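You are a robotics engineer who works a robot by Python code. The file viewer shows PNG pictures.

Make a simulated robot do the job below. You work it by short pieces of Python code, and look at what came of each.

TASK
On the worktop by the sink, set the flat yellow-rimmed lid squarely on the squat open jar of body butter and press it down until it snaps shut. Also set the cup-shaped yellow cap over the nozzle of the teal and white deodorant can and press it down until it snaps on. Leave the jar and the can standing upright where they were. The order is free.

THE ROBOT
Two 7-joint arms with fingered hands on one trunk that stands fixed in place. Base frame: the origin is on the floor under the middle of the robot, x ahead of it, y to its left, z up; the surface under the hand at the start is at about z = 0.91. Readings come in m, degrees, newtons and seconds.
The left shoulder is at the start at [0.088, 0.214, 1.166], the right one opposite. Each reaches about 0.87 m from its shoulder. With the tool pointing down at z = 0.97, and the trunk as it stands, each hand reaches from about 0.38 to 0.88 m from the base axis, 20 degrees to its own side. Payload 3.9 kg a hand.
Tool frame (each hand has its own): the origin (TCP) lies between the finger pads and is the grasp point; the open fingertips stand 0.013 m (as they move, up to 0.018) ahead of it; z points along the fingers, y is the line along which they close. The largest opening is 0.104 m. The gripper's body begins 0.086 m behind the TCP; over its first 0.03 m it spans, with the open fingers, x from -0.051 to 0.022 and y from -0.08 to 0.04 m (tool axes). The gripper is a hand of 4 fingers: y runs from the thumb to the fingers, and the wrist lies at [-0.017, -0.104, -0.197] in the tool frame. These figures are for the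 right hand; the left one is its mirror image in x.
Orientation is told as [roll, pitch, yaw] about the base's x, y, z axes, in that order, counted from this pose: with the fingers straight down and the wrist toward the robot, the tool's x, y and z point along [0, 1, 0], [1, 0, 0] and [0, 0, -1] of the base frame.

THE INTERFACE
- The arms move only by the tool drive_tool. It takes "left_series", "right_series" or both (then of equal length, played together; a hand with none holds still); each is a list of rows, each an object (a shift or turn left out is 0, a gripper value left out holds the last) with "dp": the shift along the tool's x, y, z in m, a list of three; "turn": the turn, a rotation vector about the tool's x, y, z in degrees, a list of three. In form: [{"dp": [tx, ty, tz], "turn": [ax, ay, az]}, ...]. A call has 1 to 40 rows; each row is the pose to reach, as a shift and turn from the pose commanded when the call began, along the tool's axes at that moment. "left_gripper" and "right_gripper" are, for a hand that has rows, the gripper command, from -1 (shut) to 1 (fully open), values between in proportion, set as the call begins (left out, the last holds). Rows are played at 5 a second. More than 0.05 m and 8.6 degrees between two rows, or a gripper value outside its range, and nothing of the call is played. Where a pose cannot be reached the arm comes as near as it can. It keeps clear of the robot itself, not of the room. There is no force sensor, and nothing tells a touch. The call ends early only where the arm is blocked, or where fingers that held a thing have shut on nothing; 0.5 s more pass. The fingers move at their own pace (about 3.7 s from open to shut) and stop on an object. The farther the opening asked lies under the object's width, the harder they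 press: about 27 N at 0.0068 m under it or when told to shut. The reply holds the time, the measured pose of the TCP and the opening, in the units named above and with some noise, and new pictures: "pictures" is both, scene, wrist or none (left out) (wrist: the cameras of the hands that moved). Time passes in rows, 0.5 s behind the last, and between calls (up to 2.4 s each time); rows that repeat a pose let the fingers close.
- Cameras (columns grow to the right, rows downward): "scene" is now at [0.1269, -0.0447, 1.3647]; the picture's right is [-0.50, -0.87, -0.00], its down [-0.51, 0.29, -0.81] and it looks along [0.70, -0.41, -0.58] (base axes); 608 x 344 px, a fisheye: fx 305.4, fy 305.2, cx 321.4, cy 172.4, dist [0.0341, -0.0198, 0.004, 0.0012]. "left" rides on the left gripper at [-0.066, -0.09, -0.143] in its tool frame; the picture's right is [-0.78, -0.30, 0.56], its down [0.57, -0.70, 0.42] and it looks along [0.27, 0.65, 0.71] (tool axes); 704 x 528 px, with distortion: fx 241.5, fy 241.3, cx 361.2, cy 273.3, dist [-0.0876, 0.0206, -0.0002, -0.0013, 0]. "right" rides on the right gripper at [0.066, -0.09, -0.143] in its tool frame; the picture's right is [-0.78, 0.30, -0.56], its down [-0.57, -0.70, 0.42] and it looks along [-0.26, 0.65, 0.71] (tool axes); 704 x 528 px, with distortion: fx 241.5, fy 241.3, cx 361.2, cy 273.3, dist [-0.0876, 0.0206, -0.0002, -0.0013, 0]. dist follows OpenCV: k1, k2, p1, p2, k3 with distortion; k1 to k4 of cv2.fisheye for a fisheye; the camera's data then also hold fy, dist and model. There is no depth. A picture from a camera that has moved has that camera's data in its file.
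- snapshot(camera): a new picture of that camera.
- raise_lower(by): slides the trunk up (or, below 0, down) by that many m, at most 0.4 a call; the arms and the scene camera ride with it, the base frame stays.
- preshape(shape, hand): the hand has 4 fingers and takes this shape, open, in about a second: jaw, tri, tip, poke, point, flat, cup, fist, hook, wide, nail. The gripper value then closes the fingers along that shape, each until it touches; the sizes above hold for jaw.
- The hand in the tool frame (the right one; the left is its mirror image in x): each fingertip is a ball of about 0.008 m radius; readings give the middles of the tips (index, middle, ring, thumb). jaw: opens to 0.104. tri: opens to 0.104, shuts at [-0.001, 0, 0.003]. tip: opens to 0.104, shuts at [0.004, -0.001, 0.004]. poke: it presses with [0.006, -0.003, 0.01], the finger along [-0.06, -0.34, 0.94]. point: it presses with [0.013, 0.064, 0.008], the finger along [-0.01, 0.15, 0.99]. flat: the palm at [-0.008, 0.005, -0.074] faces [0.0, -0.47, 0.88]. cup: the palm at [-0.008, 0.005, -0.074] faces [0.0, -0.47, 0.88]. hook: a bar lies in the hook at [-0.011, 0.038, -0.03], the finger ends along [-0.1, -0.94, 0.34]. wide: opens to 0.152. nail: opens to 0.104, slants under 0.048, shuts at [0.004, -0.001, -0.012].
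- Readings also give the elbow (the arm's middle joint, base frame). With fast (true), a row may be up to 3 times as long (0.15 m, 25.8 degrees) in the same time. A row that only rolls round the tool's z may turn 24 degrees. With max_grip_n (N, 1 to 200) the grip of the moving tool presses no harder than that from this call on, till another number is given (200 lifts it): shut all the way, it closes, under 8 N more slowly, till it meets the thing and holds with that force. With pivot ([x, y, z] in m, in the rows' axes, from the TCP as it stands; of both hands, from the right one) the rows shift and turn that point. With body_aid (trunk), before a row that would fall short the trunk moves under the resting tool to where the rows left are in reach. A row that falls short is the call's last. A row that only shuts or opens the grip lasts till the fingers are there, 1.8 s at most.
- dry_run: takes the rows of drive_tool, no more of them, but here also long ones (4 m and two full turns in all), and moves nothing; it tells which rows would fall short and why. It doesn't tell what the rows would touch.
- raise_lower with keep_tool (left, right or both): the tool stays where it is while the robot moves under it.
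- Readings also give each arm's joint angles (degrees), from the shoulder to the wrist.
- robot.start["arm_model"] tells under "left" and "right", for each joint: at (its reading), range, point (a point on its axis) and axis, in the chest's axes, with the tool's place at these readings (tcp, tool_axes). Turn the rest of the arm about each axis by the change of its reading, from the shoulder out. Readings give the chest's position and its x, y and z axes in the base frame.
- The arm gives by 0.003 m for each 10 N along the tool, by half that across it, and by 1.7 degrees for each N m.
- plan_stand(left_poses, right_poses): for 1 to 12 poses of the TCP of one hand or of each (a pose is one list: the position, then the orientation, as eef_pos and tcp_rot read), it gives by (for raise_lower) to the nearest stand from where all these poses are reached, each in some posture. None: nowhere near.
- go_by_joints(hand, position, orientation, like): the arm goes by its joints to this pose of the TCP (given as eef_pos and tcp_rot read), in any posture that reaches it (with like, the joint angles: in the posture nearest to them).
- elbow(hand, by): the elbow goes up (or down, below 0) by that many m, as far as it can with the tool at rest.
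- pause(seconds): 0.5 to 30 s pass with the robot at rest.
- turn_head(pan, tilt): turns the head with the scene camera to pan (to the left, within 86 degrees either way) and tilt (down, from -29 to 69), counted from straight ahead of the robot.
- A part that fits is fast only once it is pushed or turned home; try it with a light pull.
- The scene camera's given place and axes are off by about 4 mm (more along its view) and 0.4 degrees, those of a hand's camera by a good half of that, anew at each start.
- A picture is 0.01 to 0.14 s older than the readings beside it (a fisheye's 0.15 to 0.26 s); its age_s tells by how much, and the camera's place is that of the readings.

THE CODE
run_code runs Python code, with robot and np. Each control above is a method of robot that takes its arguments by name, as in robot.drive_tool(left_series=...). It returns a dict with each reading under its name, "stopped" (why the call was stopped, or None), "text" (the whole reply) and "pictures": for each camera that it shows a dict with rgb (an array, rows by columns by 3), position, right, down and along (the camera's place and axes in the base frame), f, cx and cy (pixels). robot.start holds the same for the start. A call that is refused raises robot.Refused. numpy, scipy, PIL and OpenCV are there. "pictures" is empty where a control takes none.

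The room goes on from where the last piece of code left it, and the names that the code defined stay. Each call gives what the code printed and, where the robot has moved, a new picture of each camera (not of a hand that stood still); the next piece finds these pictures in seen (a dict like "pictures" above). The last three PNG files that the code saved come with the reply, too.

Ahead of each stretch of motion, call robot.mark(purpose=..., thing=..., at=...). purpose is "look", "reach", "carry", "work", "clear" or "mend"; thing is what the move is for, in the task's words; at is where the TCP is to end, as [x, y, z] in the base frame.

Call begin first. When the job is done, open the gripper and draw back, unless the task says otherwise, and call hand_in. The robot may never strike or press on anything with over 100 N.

Request:
begin()

```text
The code runs in /workdir/runs/start0.
t: 0.0
left_eef_pos: [0.5948, -0.1161, 1.272]
left_tcp_rot: [0.0, 0.0, 0.0]
left_finger_gap: 0.1037
left_shape: jaw
left_fingertips: [[-0.0119, 0.0596, 0.0023], [0.0098, 0.0603, 0.0038], [0.035, 0.0603, -0.0006], [0.0002, -0.0594, 0.0007]]
left_joint angles: [121.2, 22.1, -62.4, 42.0, -103.7, 94.6, -135.1]
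left_elbow: [0.3289, 0.1633, 1.3224]
right_eef_pos: [0.3716, -0.4783, 1.268]
right_tcp_rot: [0.1, 0.0, -0.1]
right_finger_gap: 0.1037
right_shape: jaw
right_fingertips: [[0.0118, 0.0589, 0.0028], [-0.0113, 0.0604, 0.0042], [-0.0352, 0.0593, 0.0004], [-0.0005, -0.06, -0.0002]]
right_joint angles: [8.2, 88.2, 54.7, 107.8, 95.2, -115.2, 19.4]
right_elbow: [0.102, -0.5131, 1.1559]
trunk travel left (down, up): [-0.589, 0.351]
chest position: [0.0001, -0.0, 1.1365]
chest axes: [[1.0, 0.0, -0.0002], [0.0, 1.0, 0.0002], [0.0002, -0.0002, 1.0]]
head pan, tilt: [-30.0, 35.8]
at 0 s; pictures: scene, right, left
```

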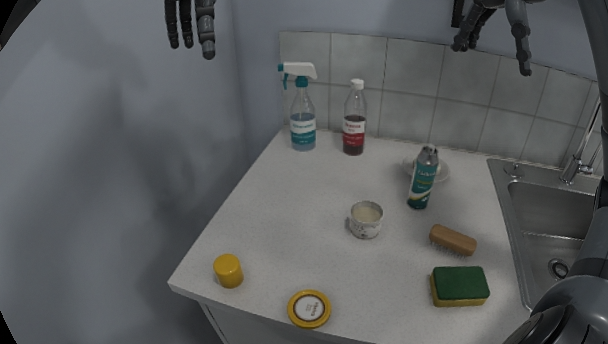

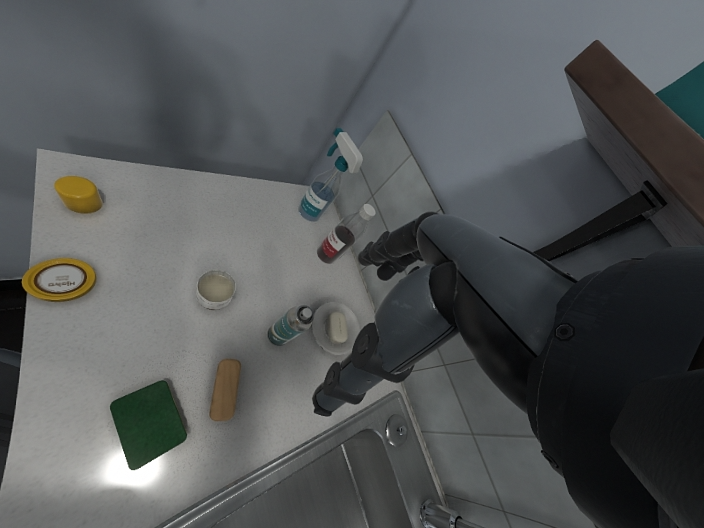

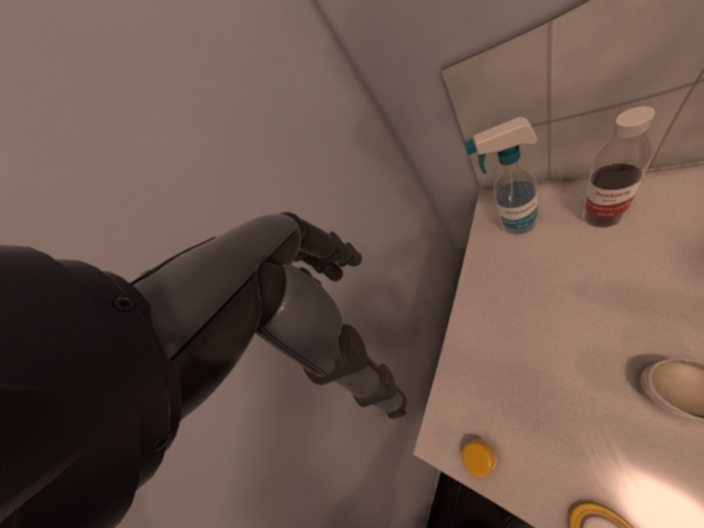

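```python
import pprint
s=robot.start
print(s.keys())
for k,v in s.items():
    if k not in('pictures','text'): print(k,v)
for c,p in s['pictures'].items():
    print(c,{k:v for k,v in p.items() if k!='rgb'})
print([m for m in dir(robot) if not m.startswith('_')])
import os; print(os.listdir('.'))
from PIL import Image
for c,p in s['pictures'].items():
    im=Image.fromarray(p['rgb']); im.resize((im.width*2,im.height*2),Image.LANCZOS).save(f'big_{c}.png')
```

```text
dict_keys(['stopped', 'text', 't', 'left_eef_pos', 'left_tcp_rot', 'left_finger_gap', 'left_shape', 'left_fingertips', 'left_joint angles', 'left_elbow', 'right_eef_pos', 'right_tcp_rot', 'right_finger_gap', 'right_shape', 'right_fingertips', 'right_joint angles', 'right_elbow', 'trunk travel left (down, up)', 'chest position', 'chest axes', 'head pan, tilt', 'pictures', 'arm_model'])
stopped None
t 0.0
left_eef_pos [0.5948, -0.1161, 1.272]
left_tcp_rot [0.0, 0.0, 0.0]
left_finger_gap 0.1037
left_shape jaw
left_fingertips [[-0.0119, 0.0596, 0.0023], [0.0098, 0.0603, 0.0038], [0.035, 0.0603, -0.0006], [0.0002, -0.0594, 0.0007]]
left_joint angles [121.2, 22.1, -62.4, 42.0, -103.7, 94.6, -135.1]
left_elbow [0.3289, 0.1633, 1.3224]
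right_eef_pos [0.3716, -0.4783, 1.268]
right_tcp_rot [0.1, 0.0, -0.1]
right_finger_gap 0.1037
right_shape jaw
right_fingertips [[0.0118, 0.0589, 0.0028], [-0.0113, 0.0604, 0.0042], [-0.0352, 0.0593, 0.0004], [-0.0005, -0.06, -0.0002]]
right_joint angles [8.2, 88.2, 54.7, 107.8, 95.2, -115.2, 19.4]
right_elbow [0.102, -0.5131, 1.1559]
trunk travel left (down, up) [-0.589, 0.351]
chest position [0.0001, -0.0, 1.1365]
chest axes [[1.0, 0.0, -0.0002], [0.0, 1.0, 0.0002], [0.0002, -0.0002, 1.0]]
head pan, tilt [-30.0, 35.8]
arm_model {'left': {'at': [121.25, 22.07, -62.43, 41.98, -103.69, 94.6, -135.11], 'range': [[-66.0, 170.0], [-23.0, 147.0], [-147.0, 147.0], [2.0, 144.0], [-164.0, 164.0], [-115.0, 115.0], [-172.0, 172.0]], 'point': [[0.0698, 0.1538, 0.0001], [0.0874, 0.2141, 0.0298], [0.1613, 0.2079, 0.0749], [0.3284, 0.1645, 0.1845], [0.4055, 0.1079, 0.2448], [0.4904, -0.0988, 0.332], [0.5235, -0.0988, 0.2881]], 'axis': [[0.0001, -0.9554, -0.2953], [-0.5189, -0.2525, 0.8167], [-0.8518, 0.0714, -0.5191], [0.4936, -0.2227, -0.8407], [-0.5157, 0.7034, -0.4892], [0.5636, 0.7085, 0.4247], [-0.6019, 0.0001, 0.7985]], 'slides': [False, False, False, False, False, False, False], 'tcp': [0.5948, -0.1156, 0.1355], 'tool_axes': [[-0.0001, 1.0, -0.0002], [1.0, 0.0001, 0.0002], [0.0002, -0.0002, -1.0]]}, 'right': {'at': [8.18, 88.16, 54.7, 107.77, 95.23, -115.17, 19.39], 'range': [[-66.0, 170.0], [-23.0, 147.0], [-147.0, 147.0], [2.0, 144.0], [-164.0, 164.0], [-115.0, 115.0], [-172.0, 172.0]], 'point': [[0.0698, -0.1533, 0.0001], [0.0727, -0.2228, 0.0003], [0.0768, -0.3094, -0.0022], [0.0999, -0.5116, 0.0184], [0.1519, -0.5072, 0.1187], [0.2669, -0.4955, 0.3288], [0.3, -0.4955, 0.2849]], 'axis': [[-0.0001, -0.9553, 0.2957], [-0.9898, -0.0421, -0.1361], [0.0464, -0.9985, -0.0288], [-0.8857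, -0.0545, 0.4611], [0.4258, 0.3008, 0.8534], [0.2652, -0.9432, 0.2002], [0.6019, -0.0002, -0.7986]], 'slides': [False, False, False, False, False, False, False], 'tcp': [0.3714, -0.4788, 0.1323], 'tool_axes': [[0.0, 1.0, -0.0003], [1.0, 0.0, 0.0001], [0.0001, -0.0003, -1.0]]}}
scene {'position': array([ 0.1269, -0.0447,  1.3647]), 'right': array([-5.004e-01, -8.658e-01, -1.000e-04]), 'down': array([-0.5064,  0.2928, -0.8111]), 'along': array([ 0.7023, -0.4058, -0.585 ]), 'f': 305.4, 'cx': 321.4, 'cy': 172.4, 'fy': 305.2, 'dist': array([ 0.0341, -0.0198,  0.004 ,  0.0012]), 'model': 'fisheye', 'age_s': 0.18}
right {'position': array([ 0.2828, -0.4121,  1.4123]), 'right': array([ 0.2955, -0.7759,  0.5574]), 'down': array([-0.7023, -0.5719, -0.4238]), 'along': array([ 0.6476, -0.2662, -0.714 ]), 'f': 241.5, 'cx': 361.2, 'cy': 273.3, 'fy': 241.3, 'dist': array([-0.0876,  0.0206, -0.0002, -0.0013,  0.    ]), 'model': 'radial', 'age_s': 0.079}
left {'position': array([ 0.505 , -0.182 ,  1.4152]), 'right': array([-0.2979, -0.776 , -0.5559]), 'down': array([-0.702 ,  0.5727, -0.4233]), 'along': array([ 0.6469,  0.2641, -0.7154]), 'f': 241.5, 'cx': 361.2, 'cy': 273.3, 'fy': 241.3, 'dist': array([-0.0876,  0.0206, -0.0002, -0.0013,  0.    ]), 'model': 'radial', 'age_s': 0.085}
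['Refused', 'start']
['now.json', '.link', '.new', '.mark', '.shown', 'printed.txt', 'pics']
at 0 s; pictures: big_scene.png, big_right.png, big_left.png
```

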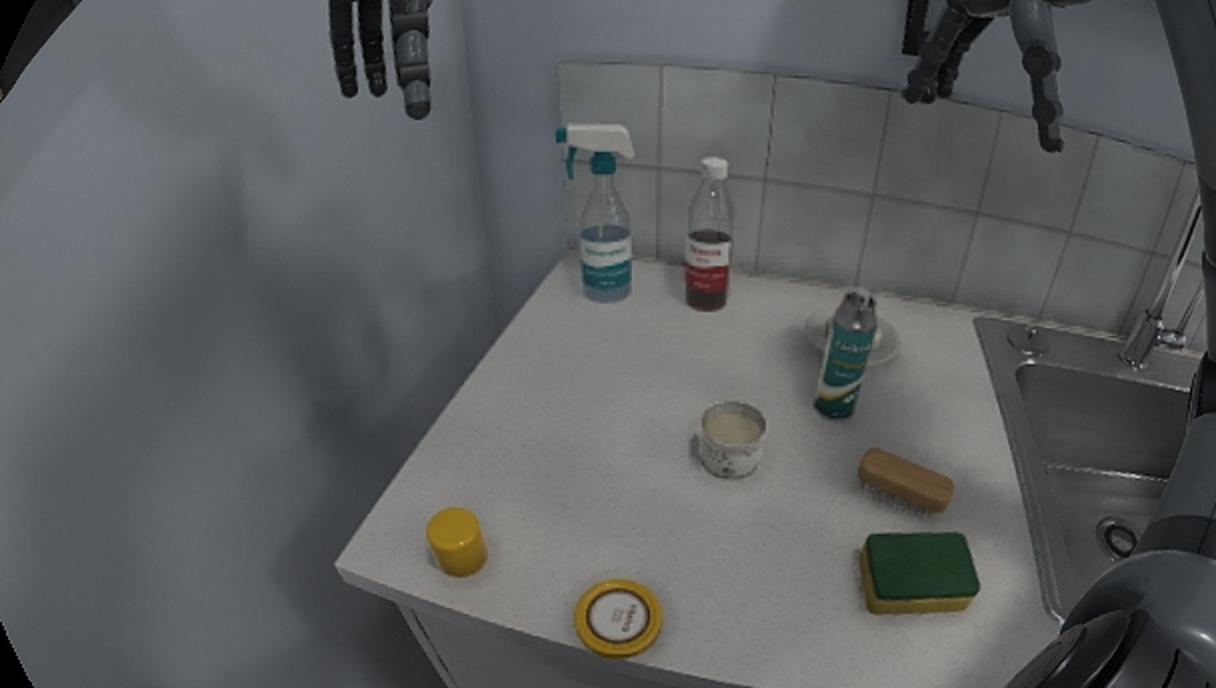

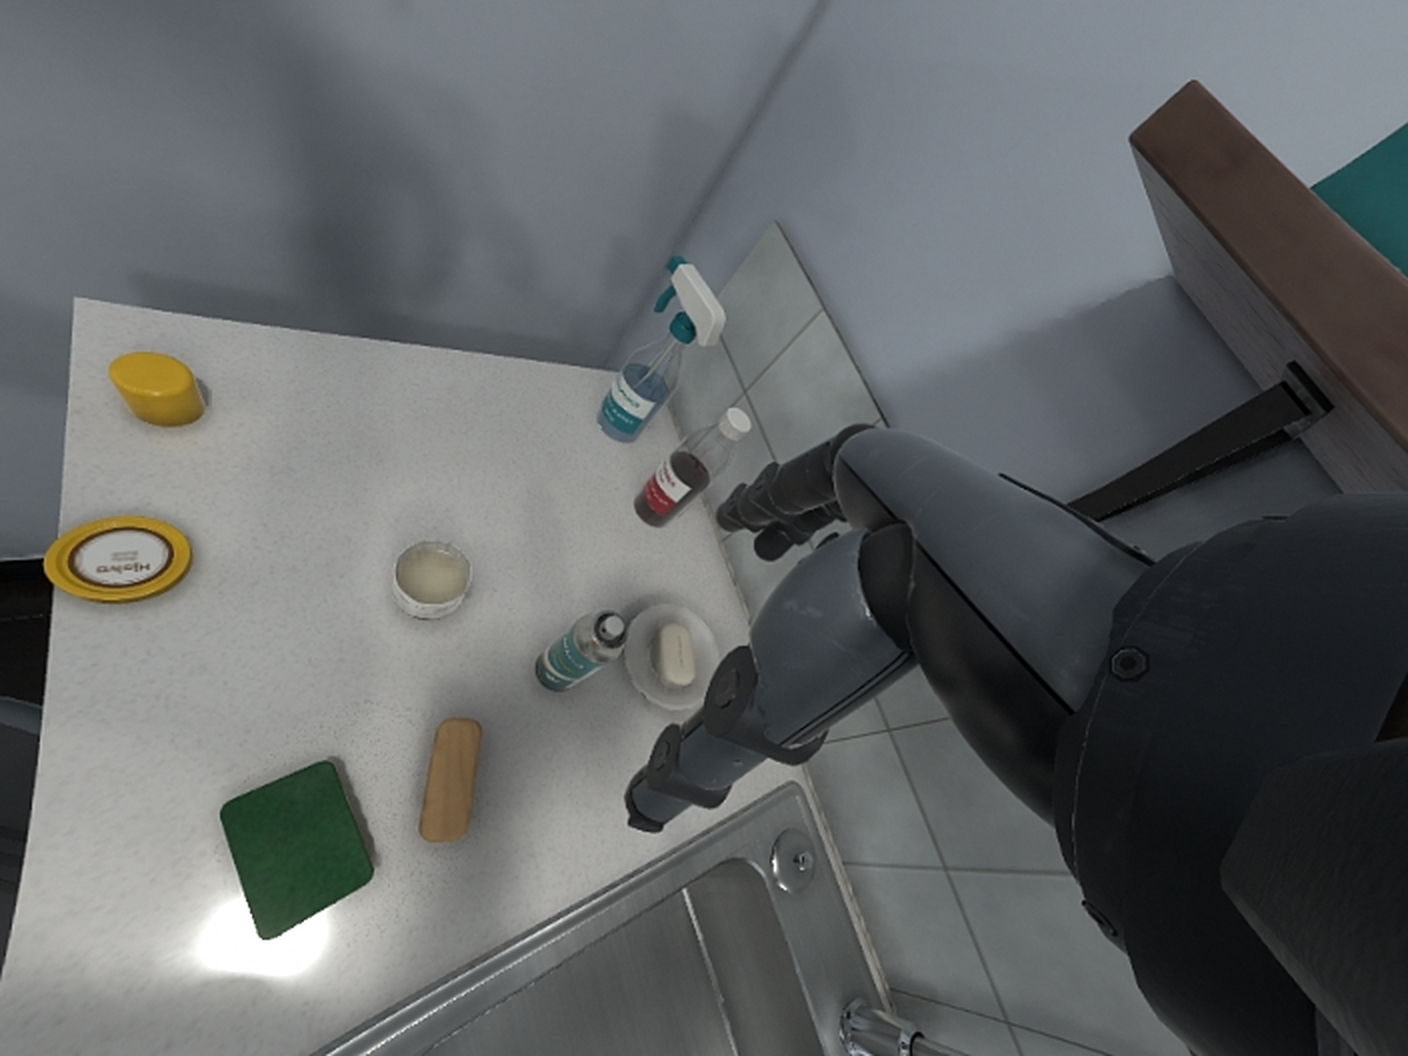

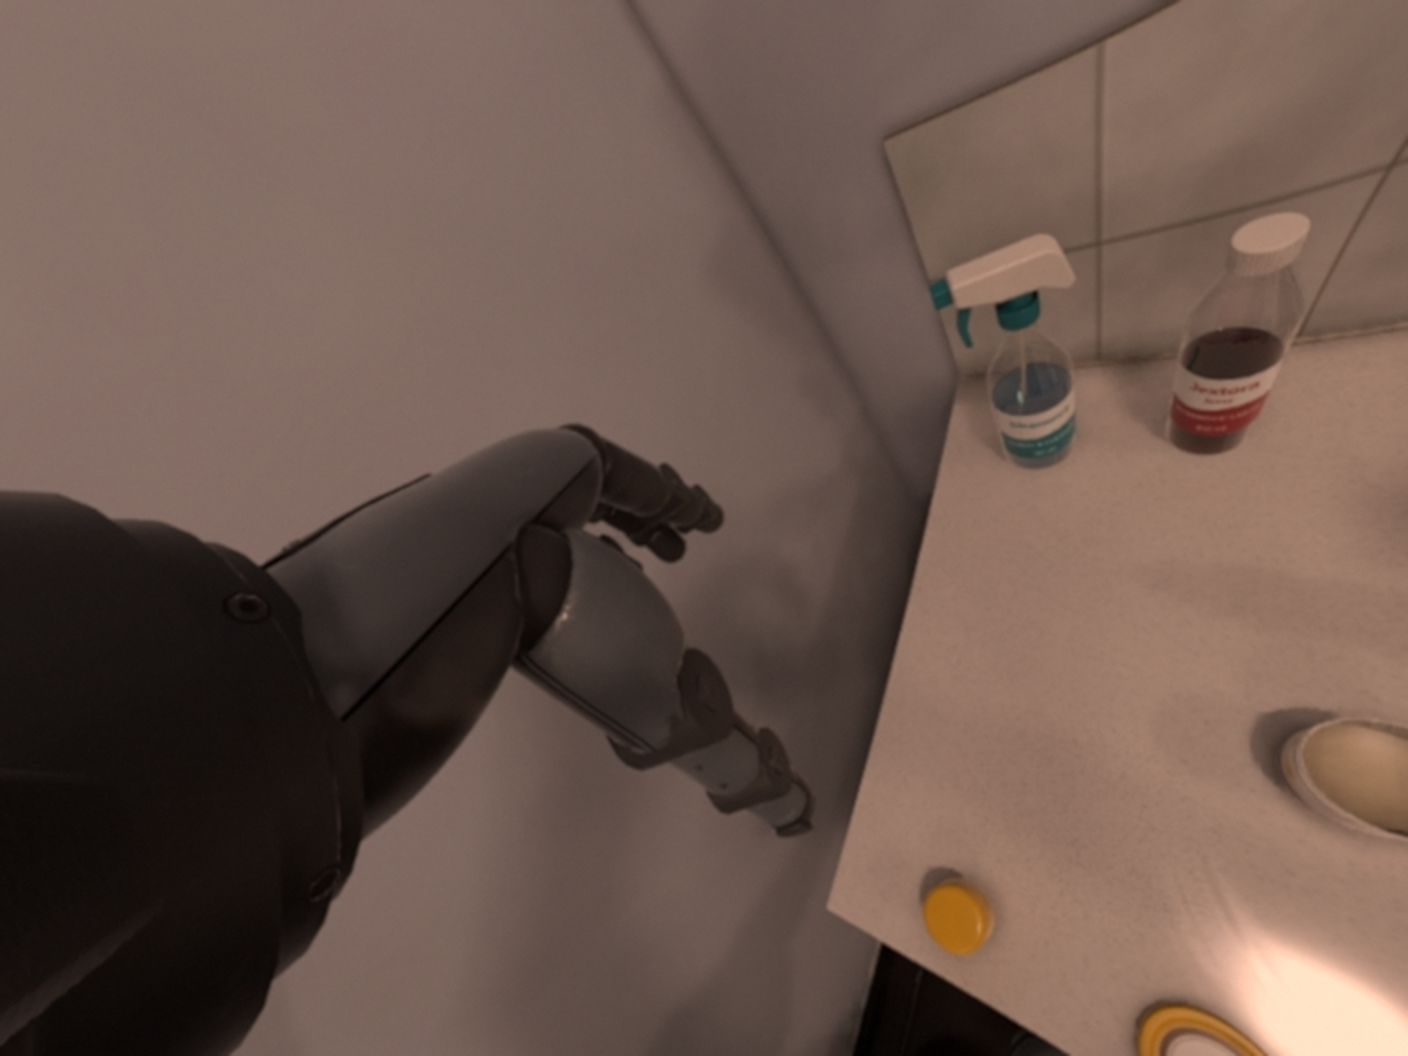

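```python
import cv2
from PIL import Image, ImageDraw
from scipy.spatial.transform import Rotation as Rot, Slerp
from scipy.optimize import least_squares
np.set_printoptions(precision=4,suppress=True)
def Kof(p): return np.array([[p['f'],0,p['cx']],[0,p['fy'],p['cy']],[0,0,1.]])
def Rof(p):
    R=np.array([p['right'],p['down'],p['along']],float)
    u,_,vt=np.linalg.svd(R); return u@vt
def proj(p,X):
    X=np.atleast_2d(np.array(X,float)); Xc=(X-p['position'])@Rof(p).T
    if p['model']=='fisheye':
        uv,_=cv2.fisheye.projectPoints(Xc.reshape(-1,1,3),np.zeros(3),np.zeros(3),Kof(p),np.array(p['dist'],float))
    else:
        uv,_=cv2.projectPoints(Xc.reshape(-1,1,3),np.zeros(3),np.zeros(3),Kof(p),np.array(p['dist'],float))
    return uv.reshape(-1,2)
def ray(p,uv):
    uv=np.array(uv,float).reshape(-1,1,2)
    if p['model']=='fisheye': n=cv2.fisheye.undistortPoints(uv,Kof(p),np.array(p['dist'],float))
    else: n=cv2.undistortPointsIter(uv,Kof(p),np.array(p['dist'],float),None,None,(3,100,1e-9))
    n=n.reshape(-1,2); d=np.c_[n,np.ones(len(n))]@Rof(p)
    return d/np.linalg.norm(d,axis=1)[:,None]
def onz(p,uv,z):
    d=ray(p,uv); t=(z-p['position'][2])/d[:,2]; return p['position']+d*t[:,None]
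def tri(obs):
    A=np.zeros((3,3));b=np.zeros(3)
    for p,uv in obs:
        d=ray(p,uv)[0];M=np.eye(3)-np.outer(d,d);A+=M;b+=M@p['position']
    X=np.linalg.solve(A,b); return X,[ (proj(p,X)[0]-uv).round(1) for p,uv in obs]
def snap(c,n=1):
    ps=[robot.snapshot(camera=c)['pictures'][c] for i in range(n)]
    p=dict(ps[-1]); p['rgb']=np.mean([q['rgb'].astype(np.float32) for q in ps],0)
    for k in('position','right','down','along'): p[k]=np.mean([q[k] for q in ps],0)
    return p
def crop(p,c,h,k=8,curves=(),gain=1.0,grid=True):
    x0=int(round(c[0]-h));y0=int(round(c[1]-h))
    im=Image.fromarray(np.clip(p['rgb']*gain,0,255).astype(np.uint8)).crop((x0,y0,x0+2*h,y0+2*h)).resize((2*h*k,2*h*k),Image.BICUBIC)
    d=ImageDraw.Draw(im)
    if grid:
        st=10 if h<60 else 20
        for x in range((x0//st+1)*st,x0+2*h,st):
            X=(x-x0+.5)*k; d.line([X,0,X,8],fill='red'); d.text((X-8,9),str(x),fill='red')
        for y in range((y0//st+1)*st,y0+2*h,st):
            Y=(y-y0+.5)*k; d.line([0,Y,8,Y],fill='red'); d.text((10,Y-5),str(y),fill='red')
    for uv,col in curves:
        for u,v in uv:
            X=(u-x0+.5)*k;Y=(v-y0+.5)*k; d.ellipse([X-1,Y-1,X+1,Y+1],fill=col)
    return im
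def sheet(ims,name,cols=3):
    w=max(i.width for i in ims);h=max(i.height for i in ims);rows=(len(ims)+cols-1)//cols
    S=Image.new('RGB',(w*min(cols,len(ims)),h*rows))
    for n,i in enumerate(ims): S.paste(i,((n%cols)*w,(n//cols)*h))
    S.save(name)
r=robot.snapshot(camera='scene'); print(r.keys(), r['text'])
S0=snap('scene',6);R0=snap('right',6);L0=snap('left',6)
print(S0['position'],R0['position'],L0['position'])
sheet([crop(S0,(228,271),36),crop(S0,(309,308),36),crop(S0,(366,220),36),crop(S0,(423,177),36)],'a.png',2)
sheet([crop(R0,(78,194),42),crop(R0,(59,279),42),crop(R0,(216,290),42),crop(R0,(291,325),42)],'b.png',2)
sheet([crop(L0,(478,458),42),crop(L0,(600,500),42),crop(L0,(670,390),42)],'c.png',2)
```

```text
dict_keys(['stopped', 'text', 'taken', 'pictures']) taken
[ 0.1269 -0.0447  1.3647] [ 0.2828 -0.4121  1.4123] [ 0.505  -0.182   1.4152]
at 0 s; pictures: a.png, b.png, c.png
```

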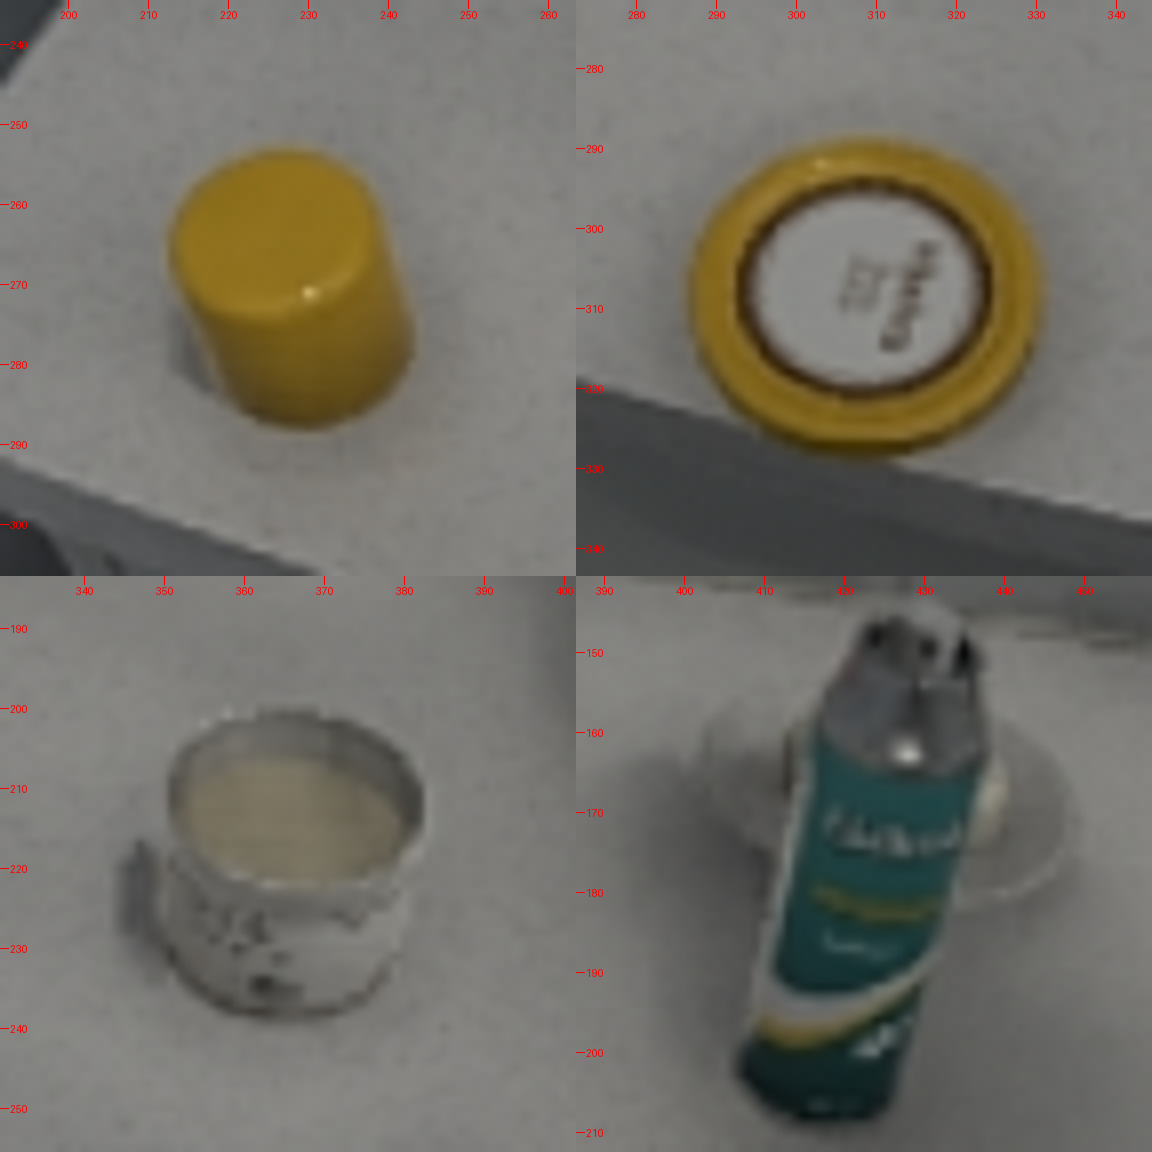

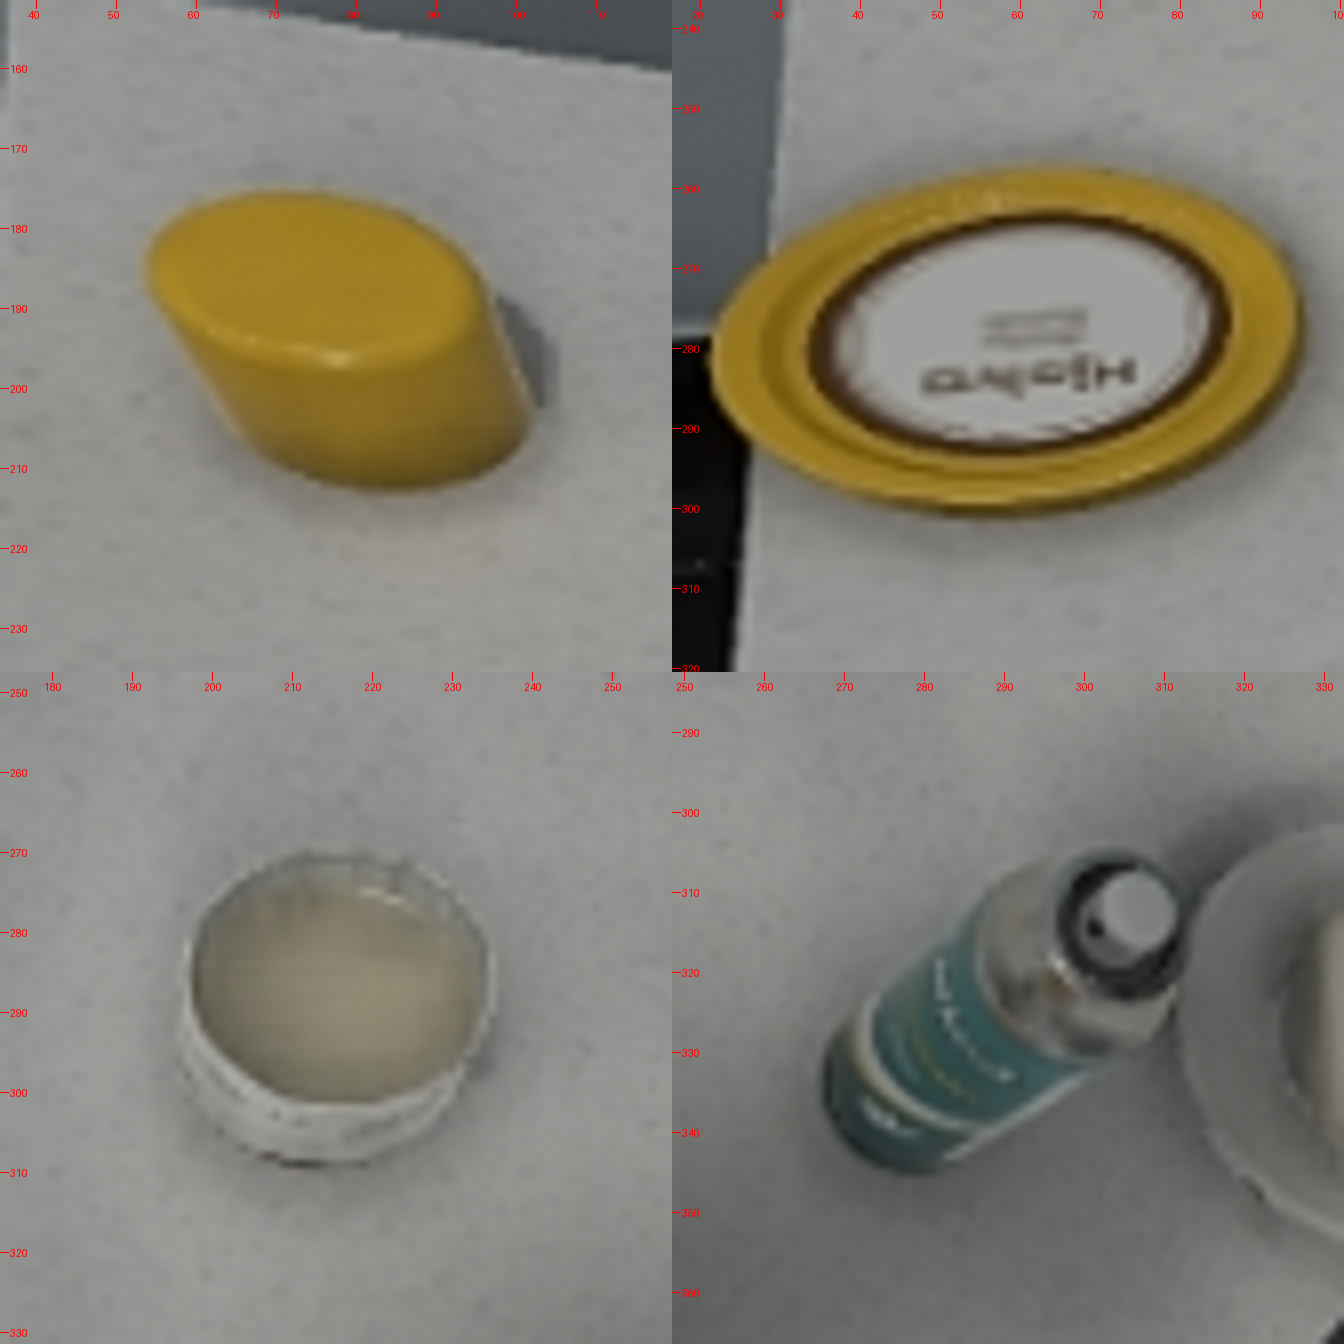

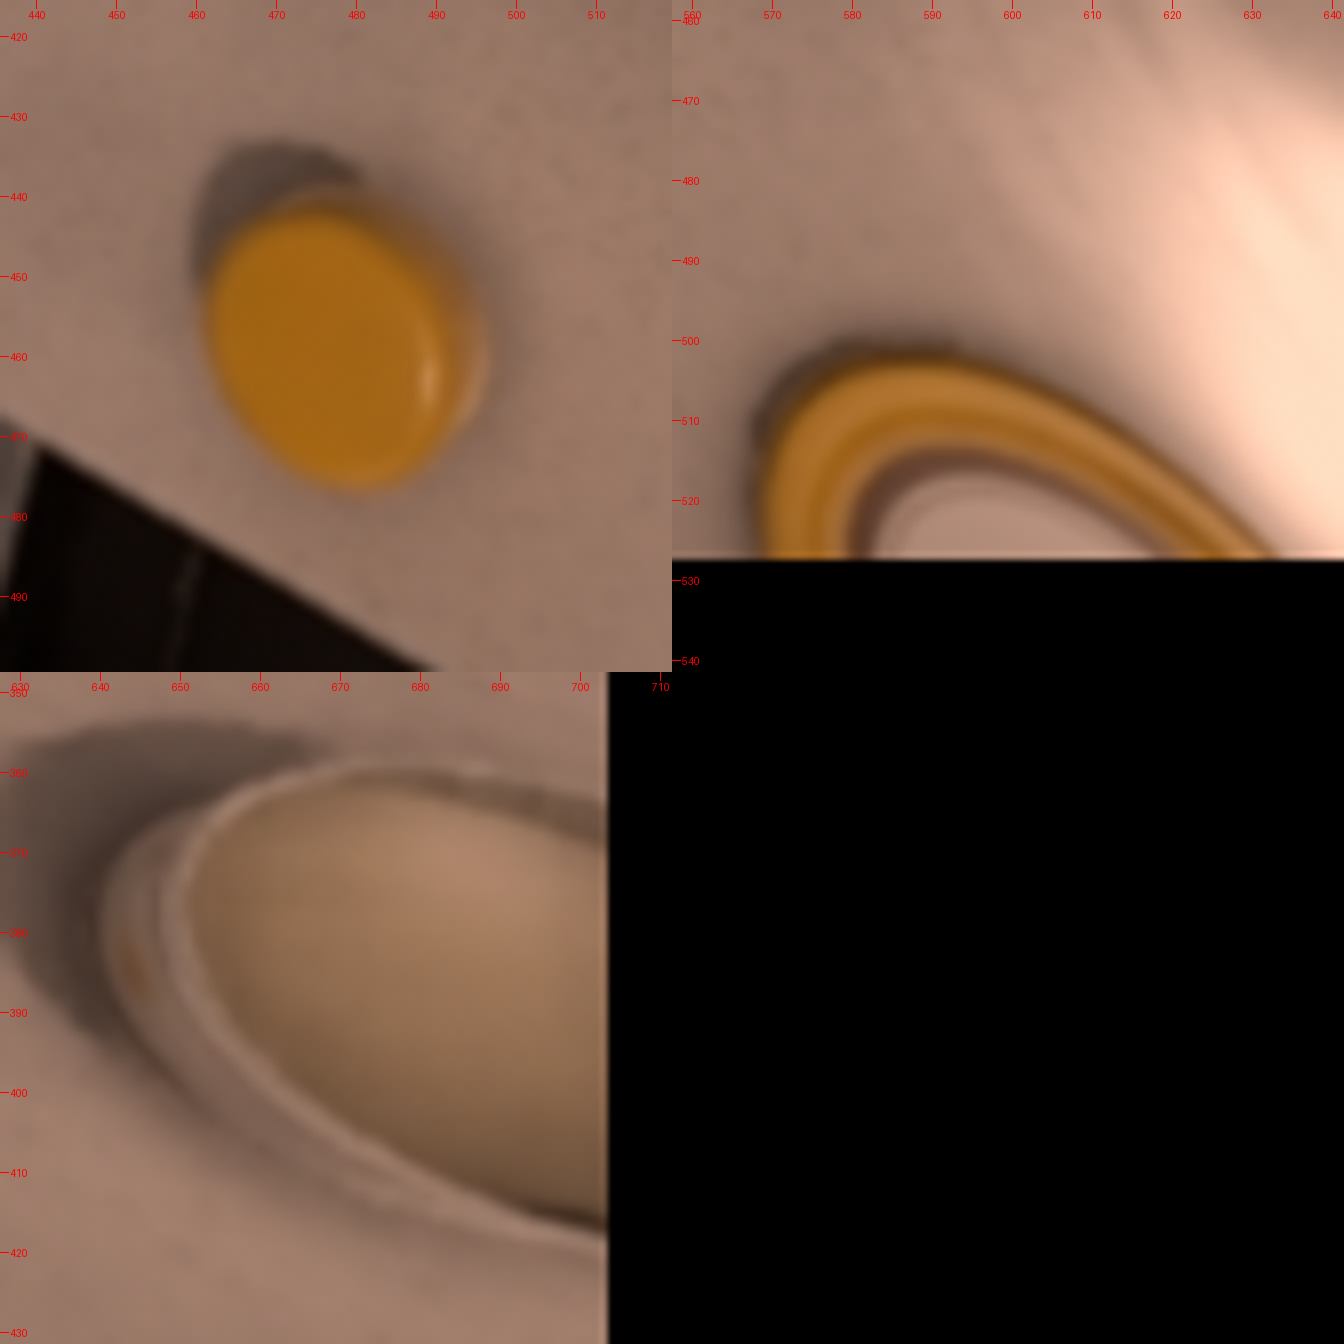

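```python
def px(c,h,XY,k=8,off=(0,0)):
    XY=np.array(XY,float)-np.array(off); return np.array([int(round(c[0]-h)),int(round(c[1]-h))])+XY/k-.5
print('cap top',tri([(S0,px((228,271),36,(272,233))),(R0,px((78,194),42,(312,277))),(L0,px((478,458),42,(332,352)))]))
print('lid label',tri([(S0,px((309,308),36,(864,289),off=(576,0))),(R0,px((59,279),42,(1025,333),off=(672,0)))]))
print('jar rim',tri([(S0,px((366,220),36,(295,798),off=(0,576))),(R0,px((216,290),42,(342,977),off=(0,672)))]))
print('nozzle hole',tri([(S0,px((423,177),36,(927,648),off=(576,576))),(R0,px((291,325),42,(1095,927),off=(672,672)))]))
print('corner',tri([(S0,(168,282.5)),(R0,(37,148.3)),(L0,(413.3,453.5))]))
def circ(c,r,n=90):
    t=np.linspace(0,2*np.pi,n,endpoint=False); return np.array(c)+r*np.c_[np.cos(t),np.sin(t),0*t]
def fitc(obs,x0,fixz=None):
    def f(x):
        z=x[2] if fixz is None else fixz
        return np.concatenate([np.linalg.norm(onz(p,uv,z)[:,:2]-x[:2],axis=1)-x[3] for p,uv in obs])
    s=least_squares(f,x0); return s.x,np.std(s.fun)
jS=px((366,220),36,[(168,800),(200,742),(295,711),(385,738),(424,805),(385,865),(295,884),(200,858)],off=(0,576))
jR=px((216,290),42,[(190,975),(235,888),(335,852),(445,890),(490,975),(440,1075),(340,1103),(240,1068)],off=(0,672))
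jL=px((670,390),42,[(185,900),(250,800),(370,768),(600,802),(230,1030),(380,1152),(600,1238)],off=(0,672))
print('jar inner',fitc([(S0,jS),(R0,jR),(L0,jL)],[.5,-.4,.95,.03]))
for p,u in[(S0,jS),(R0,jR),(L0,jL)]: print(fitc([(p,u)],[.5,-.4,.95,.03],fixz=.96))
lS=px((309,308),36,[(736,288),(770,212),(865,176),(958,212),(993,290),(955,368),(862,401),(772,368)],off=(576,0))
lR=px((59,279),42,[(808,350),(880,258),(1050,210),(1190,250),(1231,315),(1160,410),(1000,455),(860,420)],off=(672,0))
print('label',fitc([(S0,lS),(R0,lR)],[.4,-.2,.92,.03]))
oS=px((309,308),36,[(688,295),(738,186),(865,136),(992,185),(1044,295),(990,400),(862,447),(740,403)],off=(576,0))
oR=px((59,279),42,[(710,355),(810,238),(1050,165),(1240,215),(1297,320),(1200,440),(1000,506),(800,465)],off=(672,0))
print('lid',fitc([(S0,oS),(R0,oR)],[.4,-.2,.92,.03]))
```

```text
cap top (array([ 0.4771, -0.0608,  0.9493]), [array([ 2. , -1.1]), array([-1.1,  1.5]), array([-3.5, -0.4])])
lid label (array([ 0.3576, -0.151 ,  0.9114]), [array([-1.4, -1.1]), array([-0.8,  1.9])])
jar rim (array([ 0.4599, -0.3365,  0.9597]), [array([-0.9, -0.7]), array([-0.3,  1.2])])
nozzle hole (array([ 0.4504, -0.4772,  1.0644]), [array([-1.1, -0.8]), array([-0.3,  1.8])])
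corner (array([0.5191, 0.056 , 0.9048]), [array([ 1.6, -1. ]), array([-1.9,  1.5]), array([-2.5, -0.6])])
jar inner (array([ 0.4608, -0.3377,  0.9591,  0.0307]), np.float64(0.0020349507422919274))
(array([ 0.4576, -0.3373,  0.9343,  0.0314]), np.float64(0.0010201303859087591))
(array([ 0.4629, -0.3358,  0.808 ,  0.0303]), np.float64(0.00015131136894845482))
(array([ 0.4604, -0.3396,  0.95  ,  0.0309]), np.float64(0.00022212221129678614))
label (array([ 0.3586, -0.151 ,  0.9108,  0.0261]), np.float64(0.002502700869673206))
lid (array([ 0.3584, -0.151 ,  0.911 ,  0.0359]), np.float64(0.00272733098695444))
at 0 s; pictures: none, as the robot has not moved
```

```python
RB=np.array([[0,1,0],[1,0,0],[0,0,-1.]]).T
def Rrpy(rpy): return Rot.from_euler('xyz',rpy,degrees=True).as_matrix()@RB
def rpyR(R): return Rot.from_matrix(R@RB.T).as_euler('xyz',degrees=True)
cmd={'right':[np.array([0.3715,-0.4784,1.2683]),Rrpy([0,0,0])],'left':[np.array(s['left_eef_pos']),Rrpy([0,0,0])]}
def rowsfor(poses,h='right',frm=None):
    p0,R0_=frm or cmd[h]
    return [{'dp':(R0_.T@(np.array(p)-p0)).tolist(),'turn':Rot.from_matrix(R0_.T@R).as_rotvec(degrees=True).tolist()} for p,R in poses]
for yaw in(-45,-20,0,20,45,60):
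    R=Rrpy([0,0,yaw])
    P=[(.358,-.151,1.02),(.358,-.151,.92),(.358,-.151,1.0),(.461,-.337,1.0),(.461,-.337,.96),(.477,-.061,1.03),(.477,-.061,.94),(.46,-.35,1.14),(.455,-.48,1.14),(.455,-.48,1.06)]
    r=robot.dry_run(right_series=rowsfor([(p,R) for p in P]))
    print(yaw,r['text'])
print(r)
```

```text
-45 right hand would fall short: row 1, 2, 3, 4, 5, 6, 7, 8 (row 1: joint 4 at its end (1 is at the shoulder); short by 0.229 m and 25.0 degrees; another posture of the arm reaches the last pose; with body_aid the robot looks for a place from which the rows are in reach)
right fingertips at the last pose, as now bent (base frame): [[0.505, -0.514, 1.057], [0.49, -0.531, 1.056], [0.472, -0.547, 1.06], [0.413, -0.438, 1.059]]
-20 right hand would fall short: row 1, 2, 3, 4, 5, 6, 7, 8 (row 1: joint 4 at its end (1 is at the shoulder); short by 0.224 m and 11.0 degrees; another posture of the arm reaches the last pose; with body_aid the robot looks for a place from which the rows are in reach)
right fingertips at the last pose, as now bent (base frame): [[0.515, -0.49, 1.057], [0.508, -0.512, 1.056], [0.499, -0.534, 1.06], [0.399, -0.46, 1.059]]
0 right hand would fall short: row 1, 2, 3, 4, 7 (row 1: joint 4 at its end (1 is at the shoulder); short by 0.214 m and 0.0 degrees; another posture of the arm reaches the last pose; with body_aid the robot looks for a place from which the rows are in reach)
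right fingertips at the last pose, as now bent (base frame): [[0.514, -0.469, 1.057], [0.515, -0.492, 1.056], [0.514, -0.516, 1.06], [0.395, -0.481, 1.059]]
20 right hand would fall short: row 1, 2, 3, 4 (row 1: joint 4 at its end (1 is at the shoulder); short by 0.198 m and 10.0 degrees; another posture of the arm reaches the last pose; with body_aid the robot looks for a place from which the rows are in reach)
right fingertips at the last pose, as now bent (base frame): [[0.506, -0.449, 1.057], [0.515, -0.47, 1.056], [0.522, -0.493, 1.06], [0.399, -0.501, 1.059]]
45 right hand would fall short: row 1, 2, 3, 4 (row 1: joint 1, 4 at its end (1 is at the shoulder); short by 0.155 m and 17.0 degrees; another posture of the arm reaches the last pose; with body_aid the robot looks for a place from which the rows are in reach)
right fingertips at the last pose, as now bent (base frame): [[0.488, -0.43, 1.057], [0.505, -0.446, 1.056], [0.522, -0.464, 1.06], [0.413, -0.523, 1.059]]
60 right hand would fall short: row 1, 2, 3, 4 (row 1: joint 1, 4 at its end (1 is at the shoulder); short by 0.115 m and 16.0 degrees; another posture of the arm reaches the last pose; with body_aid the robot looks for a place from which the rows are in reach)
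right fingertips at the last pose, as now bent (base frame): [[0.474, -0.424, 1.057], [0.495, -0.434, 1.056], [0.515, -0.447, 1.06], [0.425, -0.533, 1.059]]
{'stopped': None, 'text': 'right hand would fall short: row 1, 2, 3, 4 (row 1: joint 1, 4 at its end (1 is at the shoulder); short by 0.115 m and 16.0 degrees; another posture of the arm reaches the last pose; with body_aid the robot looks for a place from which the rows are in reach)\nright fingertips at the last pose, as now bent (base frame): [[0.474, -0.424, 1.057], [0.495, -0.434, 1.056], [0.515, -0.447, 1.06], [0.425, -0.533, 1.059]]', 'right hand would fall short': 'row 1, 2, 3, 4 (row 1: joint 1, 4 at its end (1 is at the shoulder); short by 0.115 m and 16.0 degrees; another posture of the arm reaches the last pose; with body_aid the robot looks for a place from which the rows are in reach)', 'right fingertips at the last pose, as now bent (base frame)': [[0.474, -0.424, 1.057], [0.495, -0.434, 1.056], [0.515, -0.447, 1.06], [0.425, -0.533, 1.059]], 'pictures': {}}
at 0 s; pictures: scene
```

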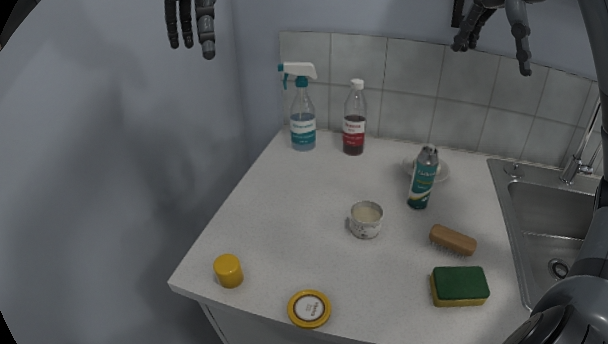

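```python
AM=s['arm_model']
def rod(a,t):
    K=np.array([[0,-a[2],a[1]],[a[2],0,-a[0]],[-a[1],a[0],0]]); return np.eye(3)+np.sin(t)*K+(1-np.cos(t))*K@K
for h in AM:
    m=AM[h]; m['A']=np.array(m['axis']);m['A']/=np.linalg.norm(m['A'],axis=1)[:,None];m['P']=np.array(m['point'])
def fk(h,q,cz=1.1365,jac=False):
    m=AM[h];R=np.eye(3);t=np.array([0,0,cz]);pts=[];axs=[]
    for i in range(7):
        pts.append(R@m['P'][i]+t);axs.append(R@m['A'][i])
        Ri=rod(m['A'][i],np.radians(q[i]-m['at'][i]));ti=m['P'][i]-Ri@m['P'][i]
        t=R@ti+t;R=R@Ri
    p=R@m['tcp']+t;Rt=R@np.array(m['tool_axes']).T;pts=np.array(pts);axs=np.array(axs)
    if jac: return p,Rt,np.r_[np.cross(axs,p-pts).T,axs.T]
    return p,Rt,pts
def ik(h,p,R,q0,cz=1.1365,it=60,cen=0.03):
    rg=np.array(AM[h]['range']);q=np.array(q0,float);mid=rg.mean(1);hw=(rg[:,1]-rg[:,0])/2
    for i in range(it):
        pp,RR,J=fk(h,q,cz,True);e=np.r_[p-pp,0.3*Rot.from_matrix(R@RR.T).as_rotvec()];J[3:]*=.3
        Ji=J.T@np.linalg.inv(J@J.T+1e-4*np.eye(6));u=(q-mid)/hw
        dq=Ji@e+((np.eye(7)-Ji@J)@(-cen*3*u**5) if i<it-10 else 0)
        dq*=min(1,.2/np.abs(dq).max());q=np.clip(q+np.degrees(dq),rg[:,0],rg[:,1])
    return q,np.linalg.norm(e)
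T={'lid':(.358,-.151,.92),'jar':(.461,-.337,.98),'cap':(.477,-.061,.94),'can':(.455,-.48,1.12)}
for h,yaws in(('right',(0,30,60,90)),('left',(0,-30,-60,-90))):
  for dz in(0,.12,.24):
    for yaw in yaws:
        o=f'{h} dz{dz} y{yaw}: '
        for n,p in T.items():
            q,e=ik(h,np.array(p),Rrpy([0,0,yaw]),AM[h]['at'],1.1365+dz)
            rg=np.array(AM[h]['range']);mg=np.minimum(q-rg[:,0],rg[:,1]-q)
            o+=f'{n} e{e*1000:.0f} m{mg.min():.0f}(j{mg.argmin()+1}) ez{fk(h,q,1.1365+dz)[2][3][2]:.2f} | '
        print(o)
```

```text
right dz0 y0: lid e144 m0(j4) ez0.89 | jar e0 m3(j4) ez1.08 | cap e0 m5(j4) ez1.10 | can e0 m28(j4) ez1.12 | 
right dz0 y30: lid e188 m0(j4) ez0.94 | jar e0 m11(j4) ez1.06 | cap e0 m5(j4) ez1.07 | can e0 m26(j6) ez1.13 | 
right dz0 y60: lid e104 m0(j4) ez0.99 | jar e0 m23(j4) ez1.07 | cap e0 m11(j4) ez1.06 | can e0 m18(j6) ez1.17 | 
right dz0 y90: lid e10 m0(j4) ez1.03 | jar e0 m24(j6) ez1.10 | cap e0 m22(j4) ez1.06 | can e0 m3(j6) ez1.20 | 
right dz0.12 y0: lid e13 m0(j4) ez1.02 | jar e0 m8(j4) ez1.11 | cap e0 m15(j4) ez1.10 | can e0 m20(j4) ez1.17 | 
right dz0.12 y30: lid e40 m0(j4) ez1.03 | jar e0 m14(j4) ez1.10 | cap e0 m14(j4) ez1.09 | can e0 m32(j4) ez1.18 | 
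right dz0.12 y60: lid e12 m0(j4) ez1.04 | jar e0 m24(j4) ez1.12 | cap e0 m18(j4) ez1.10 | can e0 m25(j6) ez1.22 | 
right dz0.12 y90: lid e0 m6(j4) ez1.08 | jar e0 m29(j6) ez1.16 | cap e0 m28(j4) ez1.11 | can e0 m13(j6) ez1.26 | 
right dz0.24 y0: lid e0 m18(j4) ez1.13 | jar e0 m21(j4) ez1.16 | cap e0 m33(j4) ez1.14 | can e0 m22(j4) ez1.21 | 
right dz0.24 y30: lid e0 m15(j4) ez1.14 | jar e0 m25(j4) ez1.16 | cap e0 m30(j4) ez1.14 | can e0 m32(j4) ez1.23 | 
right dz0.24 y60: lid e0 m16(j4) ez1.14 | jar e0 m34(j4) ez1.18 | cap e0 m32(j4) ez1.16 | can e0 m30(j6) ez1.28 | 
right dz0.24 y90: lid e0 m21(j4) ez1.15 | jar e0 m33(j6) ez1.22 | cap e0 m41(j4) ez1.17 | can e0 m19(j6) ez1.32 | 
left dz0 y0: lid e0 m36(j6) ez1.28 | jar e0 m9(j2) ez1.22 | cap e0 m37(j4) ez1.25 | can e375 m0(j1) ez1.32 | 
left dz0 y-30: lid e0 m30(j4) ez1.25 | jar e0 m21(j2) ez1.23 | cap e0 m34(j4) ez1.22 | can e248 m0(j2) ez1.29 | 
left dz0 y-60: lid e0 m31(j4) ez1.22 | jar e0 m8(j7) ez1.19 | cap e0 m3(j7) ez1.17 | can e118 m0(j7) ez1.25 | 
left dz0 y-90: lid e85 m0(j7) ez1.13 | jar e222 m0(j7) ez1.14 | cap e228 m0(j7) ez1.06 | can e301 m0(j2) ez1.23 | 
left dz0.12 y0: lid e0 m30(j2) ez1.32 | jar e0 m0(j2) ez1.27 | cap e0 m39(j5) ez1.31 | can e236 m0(j2) ez1.38 | 
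left dz0.12 y-30: lid e0 m32(j5) ez1.30 | jar e0 m14(j2) ez1.29 | cap e0 m36(j5) ez1.28 | can e202 m0(j2) ez1.33 | 
left dz0.12 y-60: lid e0 m36(j4) ez1.28 | jar e0 m9(j7) ez1.26 | cap e0 m8(j7) ez1.28 | can e170 m1(j7) ez1.32 | 
left dz0.12 y-90: lid e98 m0(j7) ez1.24 | jar e268 m0(j7) ez1.20 | cap e274 m0(j7) ez1.15 | can e329 m0(j2) ez1.28 | 
left dz0.24 y0: lid e0 m20(j2) ez1.35 | jar e170 m0(j2) ez1.32 | cap e0 m28(j5) ez1.36 | can e281 m0(j2) ez1.42 | 
left dz0.24 y-30: lid e0 m18(j5) ez1.34 | jar e0 m2(j2) ez1.32 | cap e0 m21(j5) ez1.33 | can e242 m0(j2) ez1.43 | 
left dz0.24 y-60: lid e0 m21(j5) ez1.31 | jar e0 m1(j7) ez1.30 | cap e0 m24(j7) ez1.39 | can e264 m0(j2) ez1.42 | 
left dz0.24 y-90: lid e150 m0(j7) ez1.30 | jar e421 m0(j2) ez1.28 | cap e349 m0(j7) ez1.22 | can e382 m0(j2) ez1.35 |
at 0 s; pictures: none, as the robot has not moved
```

```python
from scipy.ndimage import map_coordinates, gaussian_filter
from scipy.interpolate import BSpline
def yel(p):
    a=p['rgb'].astype(float); return (a[...,0]+a[...,1])/2-a[...,2]
def sil_dist(p,uv,c,r,z0,z1):
    # signed distance of rays from a vertical cylinder
    d=ray(p,uv);A=p['position'][:2]+d[:,:2]*((z0-p['position'][2])/d[:,2])[:,None];B=p['position'][:2]+d[:,:2]*((z1-p['position'][2])/d[:,2])[:,None]
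    t=np.clip(((c-A)*(B-A)).sum(1)/((B-A)**2).sum(1),0,1); return np.linalg.norm(A+(B-A)*t[:,None]-c,axis=1)-r
def outline(p,c,rmax,n=60,thr=0.35):
    a=p['rgb'].astype(float); sat=(a[...,0]-a[...,2])/(a[...,0]+5); out=[]
    for t in np.linspace(0,2*np.pi,n,endpoint=False):
        rr=np.arange(0,rmax,.1);u=c[0]+rr*np.cos(t);v=c[1]+rr*np.sin(t)
        sv=map_coordinates(sat,[v,u],order=1);i=np.where(sv>thr)[0]
        if len(i) and i[-1]<len(rr)-1 and 1<u[i[-1]]<a.shape[1]-3 and 1<v[i[-1]]<a.shape[0]-3: out.append((u[i[-1]],v[i[-1]]))
    return np.array(out)
cS=outline(S0,(228,271),25);cR=outline(R0,(78,194),32);cL=outline(L0,(478,458),28,thr=.6)
for p,u in((S0,cS),(R0,cR),(L0,cL)):
    f=least_squares(lambda x:sil_dist(p,u,x[:2],x[2],.905,x[3]),[.477,-.06,.023,.95]);print(f.x,f.fun.std())
dS=outline(S0,(309,308),28);dR=outline(R0,(59,279),45)
for p,u in((S0,dS),(R0,dR)):
    f=least_squares(lambda x:sil_dist(p,u,x[:2],x[2],.905,x[3]),[.358,-.15,.036,.915]);print(f.x,f.fun.std())
def path(h,ctrl,R1,step=.035,rstep=6.,frm=None,rspan=(0,1),nmin=3):
    p0,R0_=frm or cmd[h]; C=np.array([p0]+[np.array(c,float) for c in ctrl]);k=min(3,len(C)-1)
    kn=np.r_[[0]*k,np.linspace(0,1,len(C)-k+1),[1]*k];P=BSpline(kn,C,k)(np.linspace(0,1,400))
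    sl=np.r_[0,np.cumsum(np.linalg.norm(np.diff(P,axis=0),axis=1))];rv=Rot.from_matrix(R1@R0_.T).as_rotvec()
    n=int(max(nmin,np.ceil(1.35*sl[-1]/step),np.ceil(1.35*np.degrees(np.linalg.norm(rv))/rstep/(rspan[1]-rspan[0]))))
    u=np.arange(1,n+1)/n;e=.3*u+.7*(3*u**2-2*u**3)
    return [(np.array([np.interp(a*sl[-1],sl,P[:,j]) for j in range(3)]),Rot.from_rotvec(rv*np.clip((a-rspan[0])/(rspan[1]-rspan[0]),0,1)).as_matrix()@R0_) for a in e]
def segd(a,b,c,d):
    A=np.linspace(a,b,30);B=np.linspace(c,d,30);return np.linalg.norm(A[:,None]-B[None],axis=2).min()
P1=path('right',[(.42,-.28,1.13),(.477,-.061,1.05),(.477,-.061,1.0)],Rrpy([0,0,70]),rspan=(0,.85))
q=np.array(s['right_joint angles'])
for p,R in P1[1::2]+[(np.array([.477,-.061,.935]),P1[-1][1])]:
    q,e=ik('right',p,R,q,it=25);pts=fk('right',q)[2]
    print(p.round(3),q.round(0),round(e,4),'elbow',pts[3].round(2),'dcan',round(segd(pts[3],pts[5],[.455,-.48,.9],[.455,-.48,1.07]),3))
print(len(P1),robot.dry_run(right_series=rowsfor(P1+[(np.array([.477,-.061,.935]),P1[-1][1])]))['text'])
```

```text
[ 0.4781 -0.0571  0.023   0.9478] 0.00034413868621654845
[ 0.482  -0.0583  0.0227  0.9467] 0.00023951423279342524
[ 0.475  -0.0598  0.0236  0.9285] 0.000435750845102716
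[ 0.3543 -0.152   0.0361  0.9132] 0.0002060215602979161
[ 0.3612 -0.1494  0.0359  0.9103] 0.0003357508672996556
[ 0.377 -0.458  1.254] [  -5.   90.   63.  111.  101. -108.   19.] 0.0 elbow [ 0.08 -0.51  1.16] dcan 0.365
[ 0.385 -0.423  1.231] [ -12.   89.   65.  116.  106. -102.   17.] 0.0 elbow [ 0.06 -0.51  1.16] dcan 0.358
[ 0.397 -0.377  1.203] [-15.  89.  63. 122. 110. -95.  14.] 0.0 elbow [ 0.06 -0.51  1.16] dcan 0.341
[ 0.41  -0.323  1.171] [-14.  91.  57. 127. 113. -86.  10.] 0.0 elbow [ 0.07 -0.51  1.17] dcan 0.318
[ 0.425 -0.264  1.139] [-12.  97.  48. 130. 118. -75.   5.] 0.0 elbow [ 0.08 -0.51  1.19] dcan 0.299
[ 0.44  -0.206  1.107] [-11. 111.  38. 129. 127. -59.  -6.] 0.0 elbow [ 0.1  -0.49  1.25] dcan 0.293
[ 0.454 -0.151  1.076] [-27. 127.  48. 125. 139. -48. -20.] 0.0 elbow [ 0.13 -0.45  1.31] dcan 0.298
[ 0.466 -0.105  1.048] [-43. 136.  61. 120. 141. -43. -26.] 0.0 elbow [ 0.18 -0.42  1.32] dcan 0.299
[ 0.474 -0.072  1.022] [-50. 141.  65. 119. 136. -38. -21.] 0.0 elbow [ 0.2  -0.4   1.31] dcan 0.301
[ 0.477 -0.061  1.   ] [-53. 144.  65. 120. 132. -34. -19.] 0.0 elbow [ 0.22 -0.39  1.31] dcan 0.296
[ 0.477 -0.061  0.935] [-60. 147.  62. 121. 124. -25. -17.] 0.0042 elbow [ 0.24 -0.39  1.29] dcan 0.27
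20 every row is in reach
right fingertips at the last pose, as now bent (base frame): [[0.486, -0.002, 0.932], [0.508, -0.009, 0.931], [0.53, -0.018, 0.935], [0.457, -0.118, 0.934]]
at 0 s; pictures: scene
```

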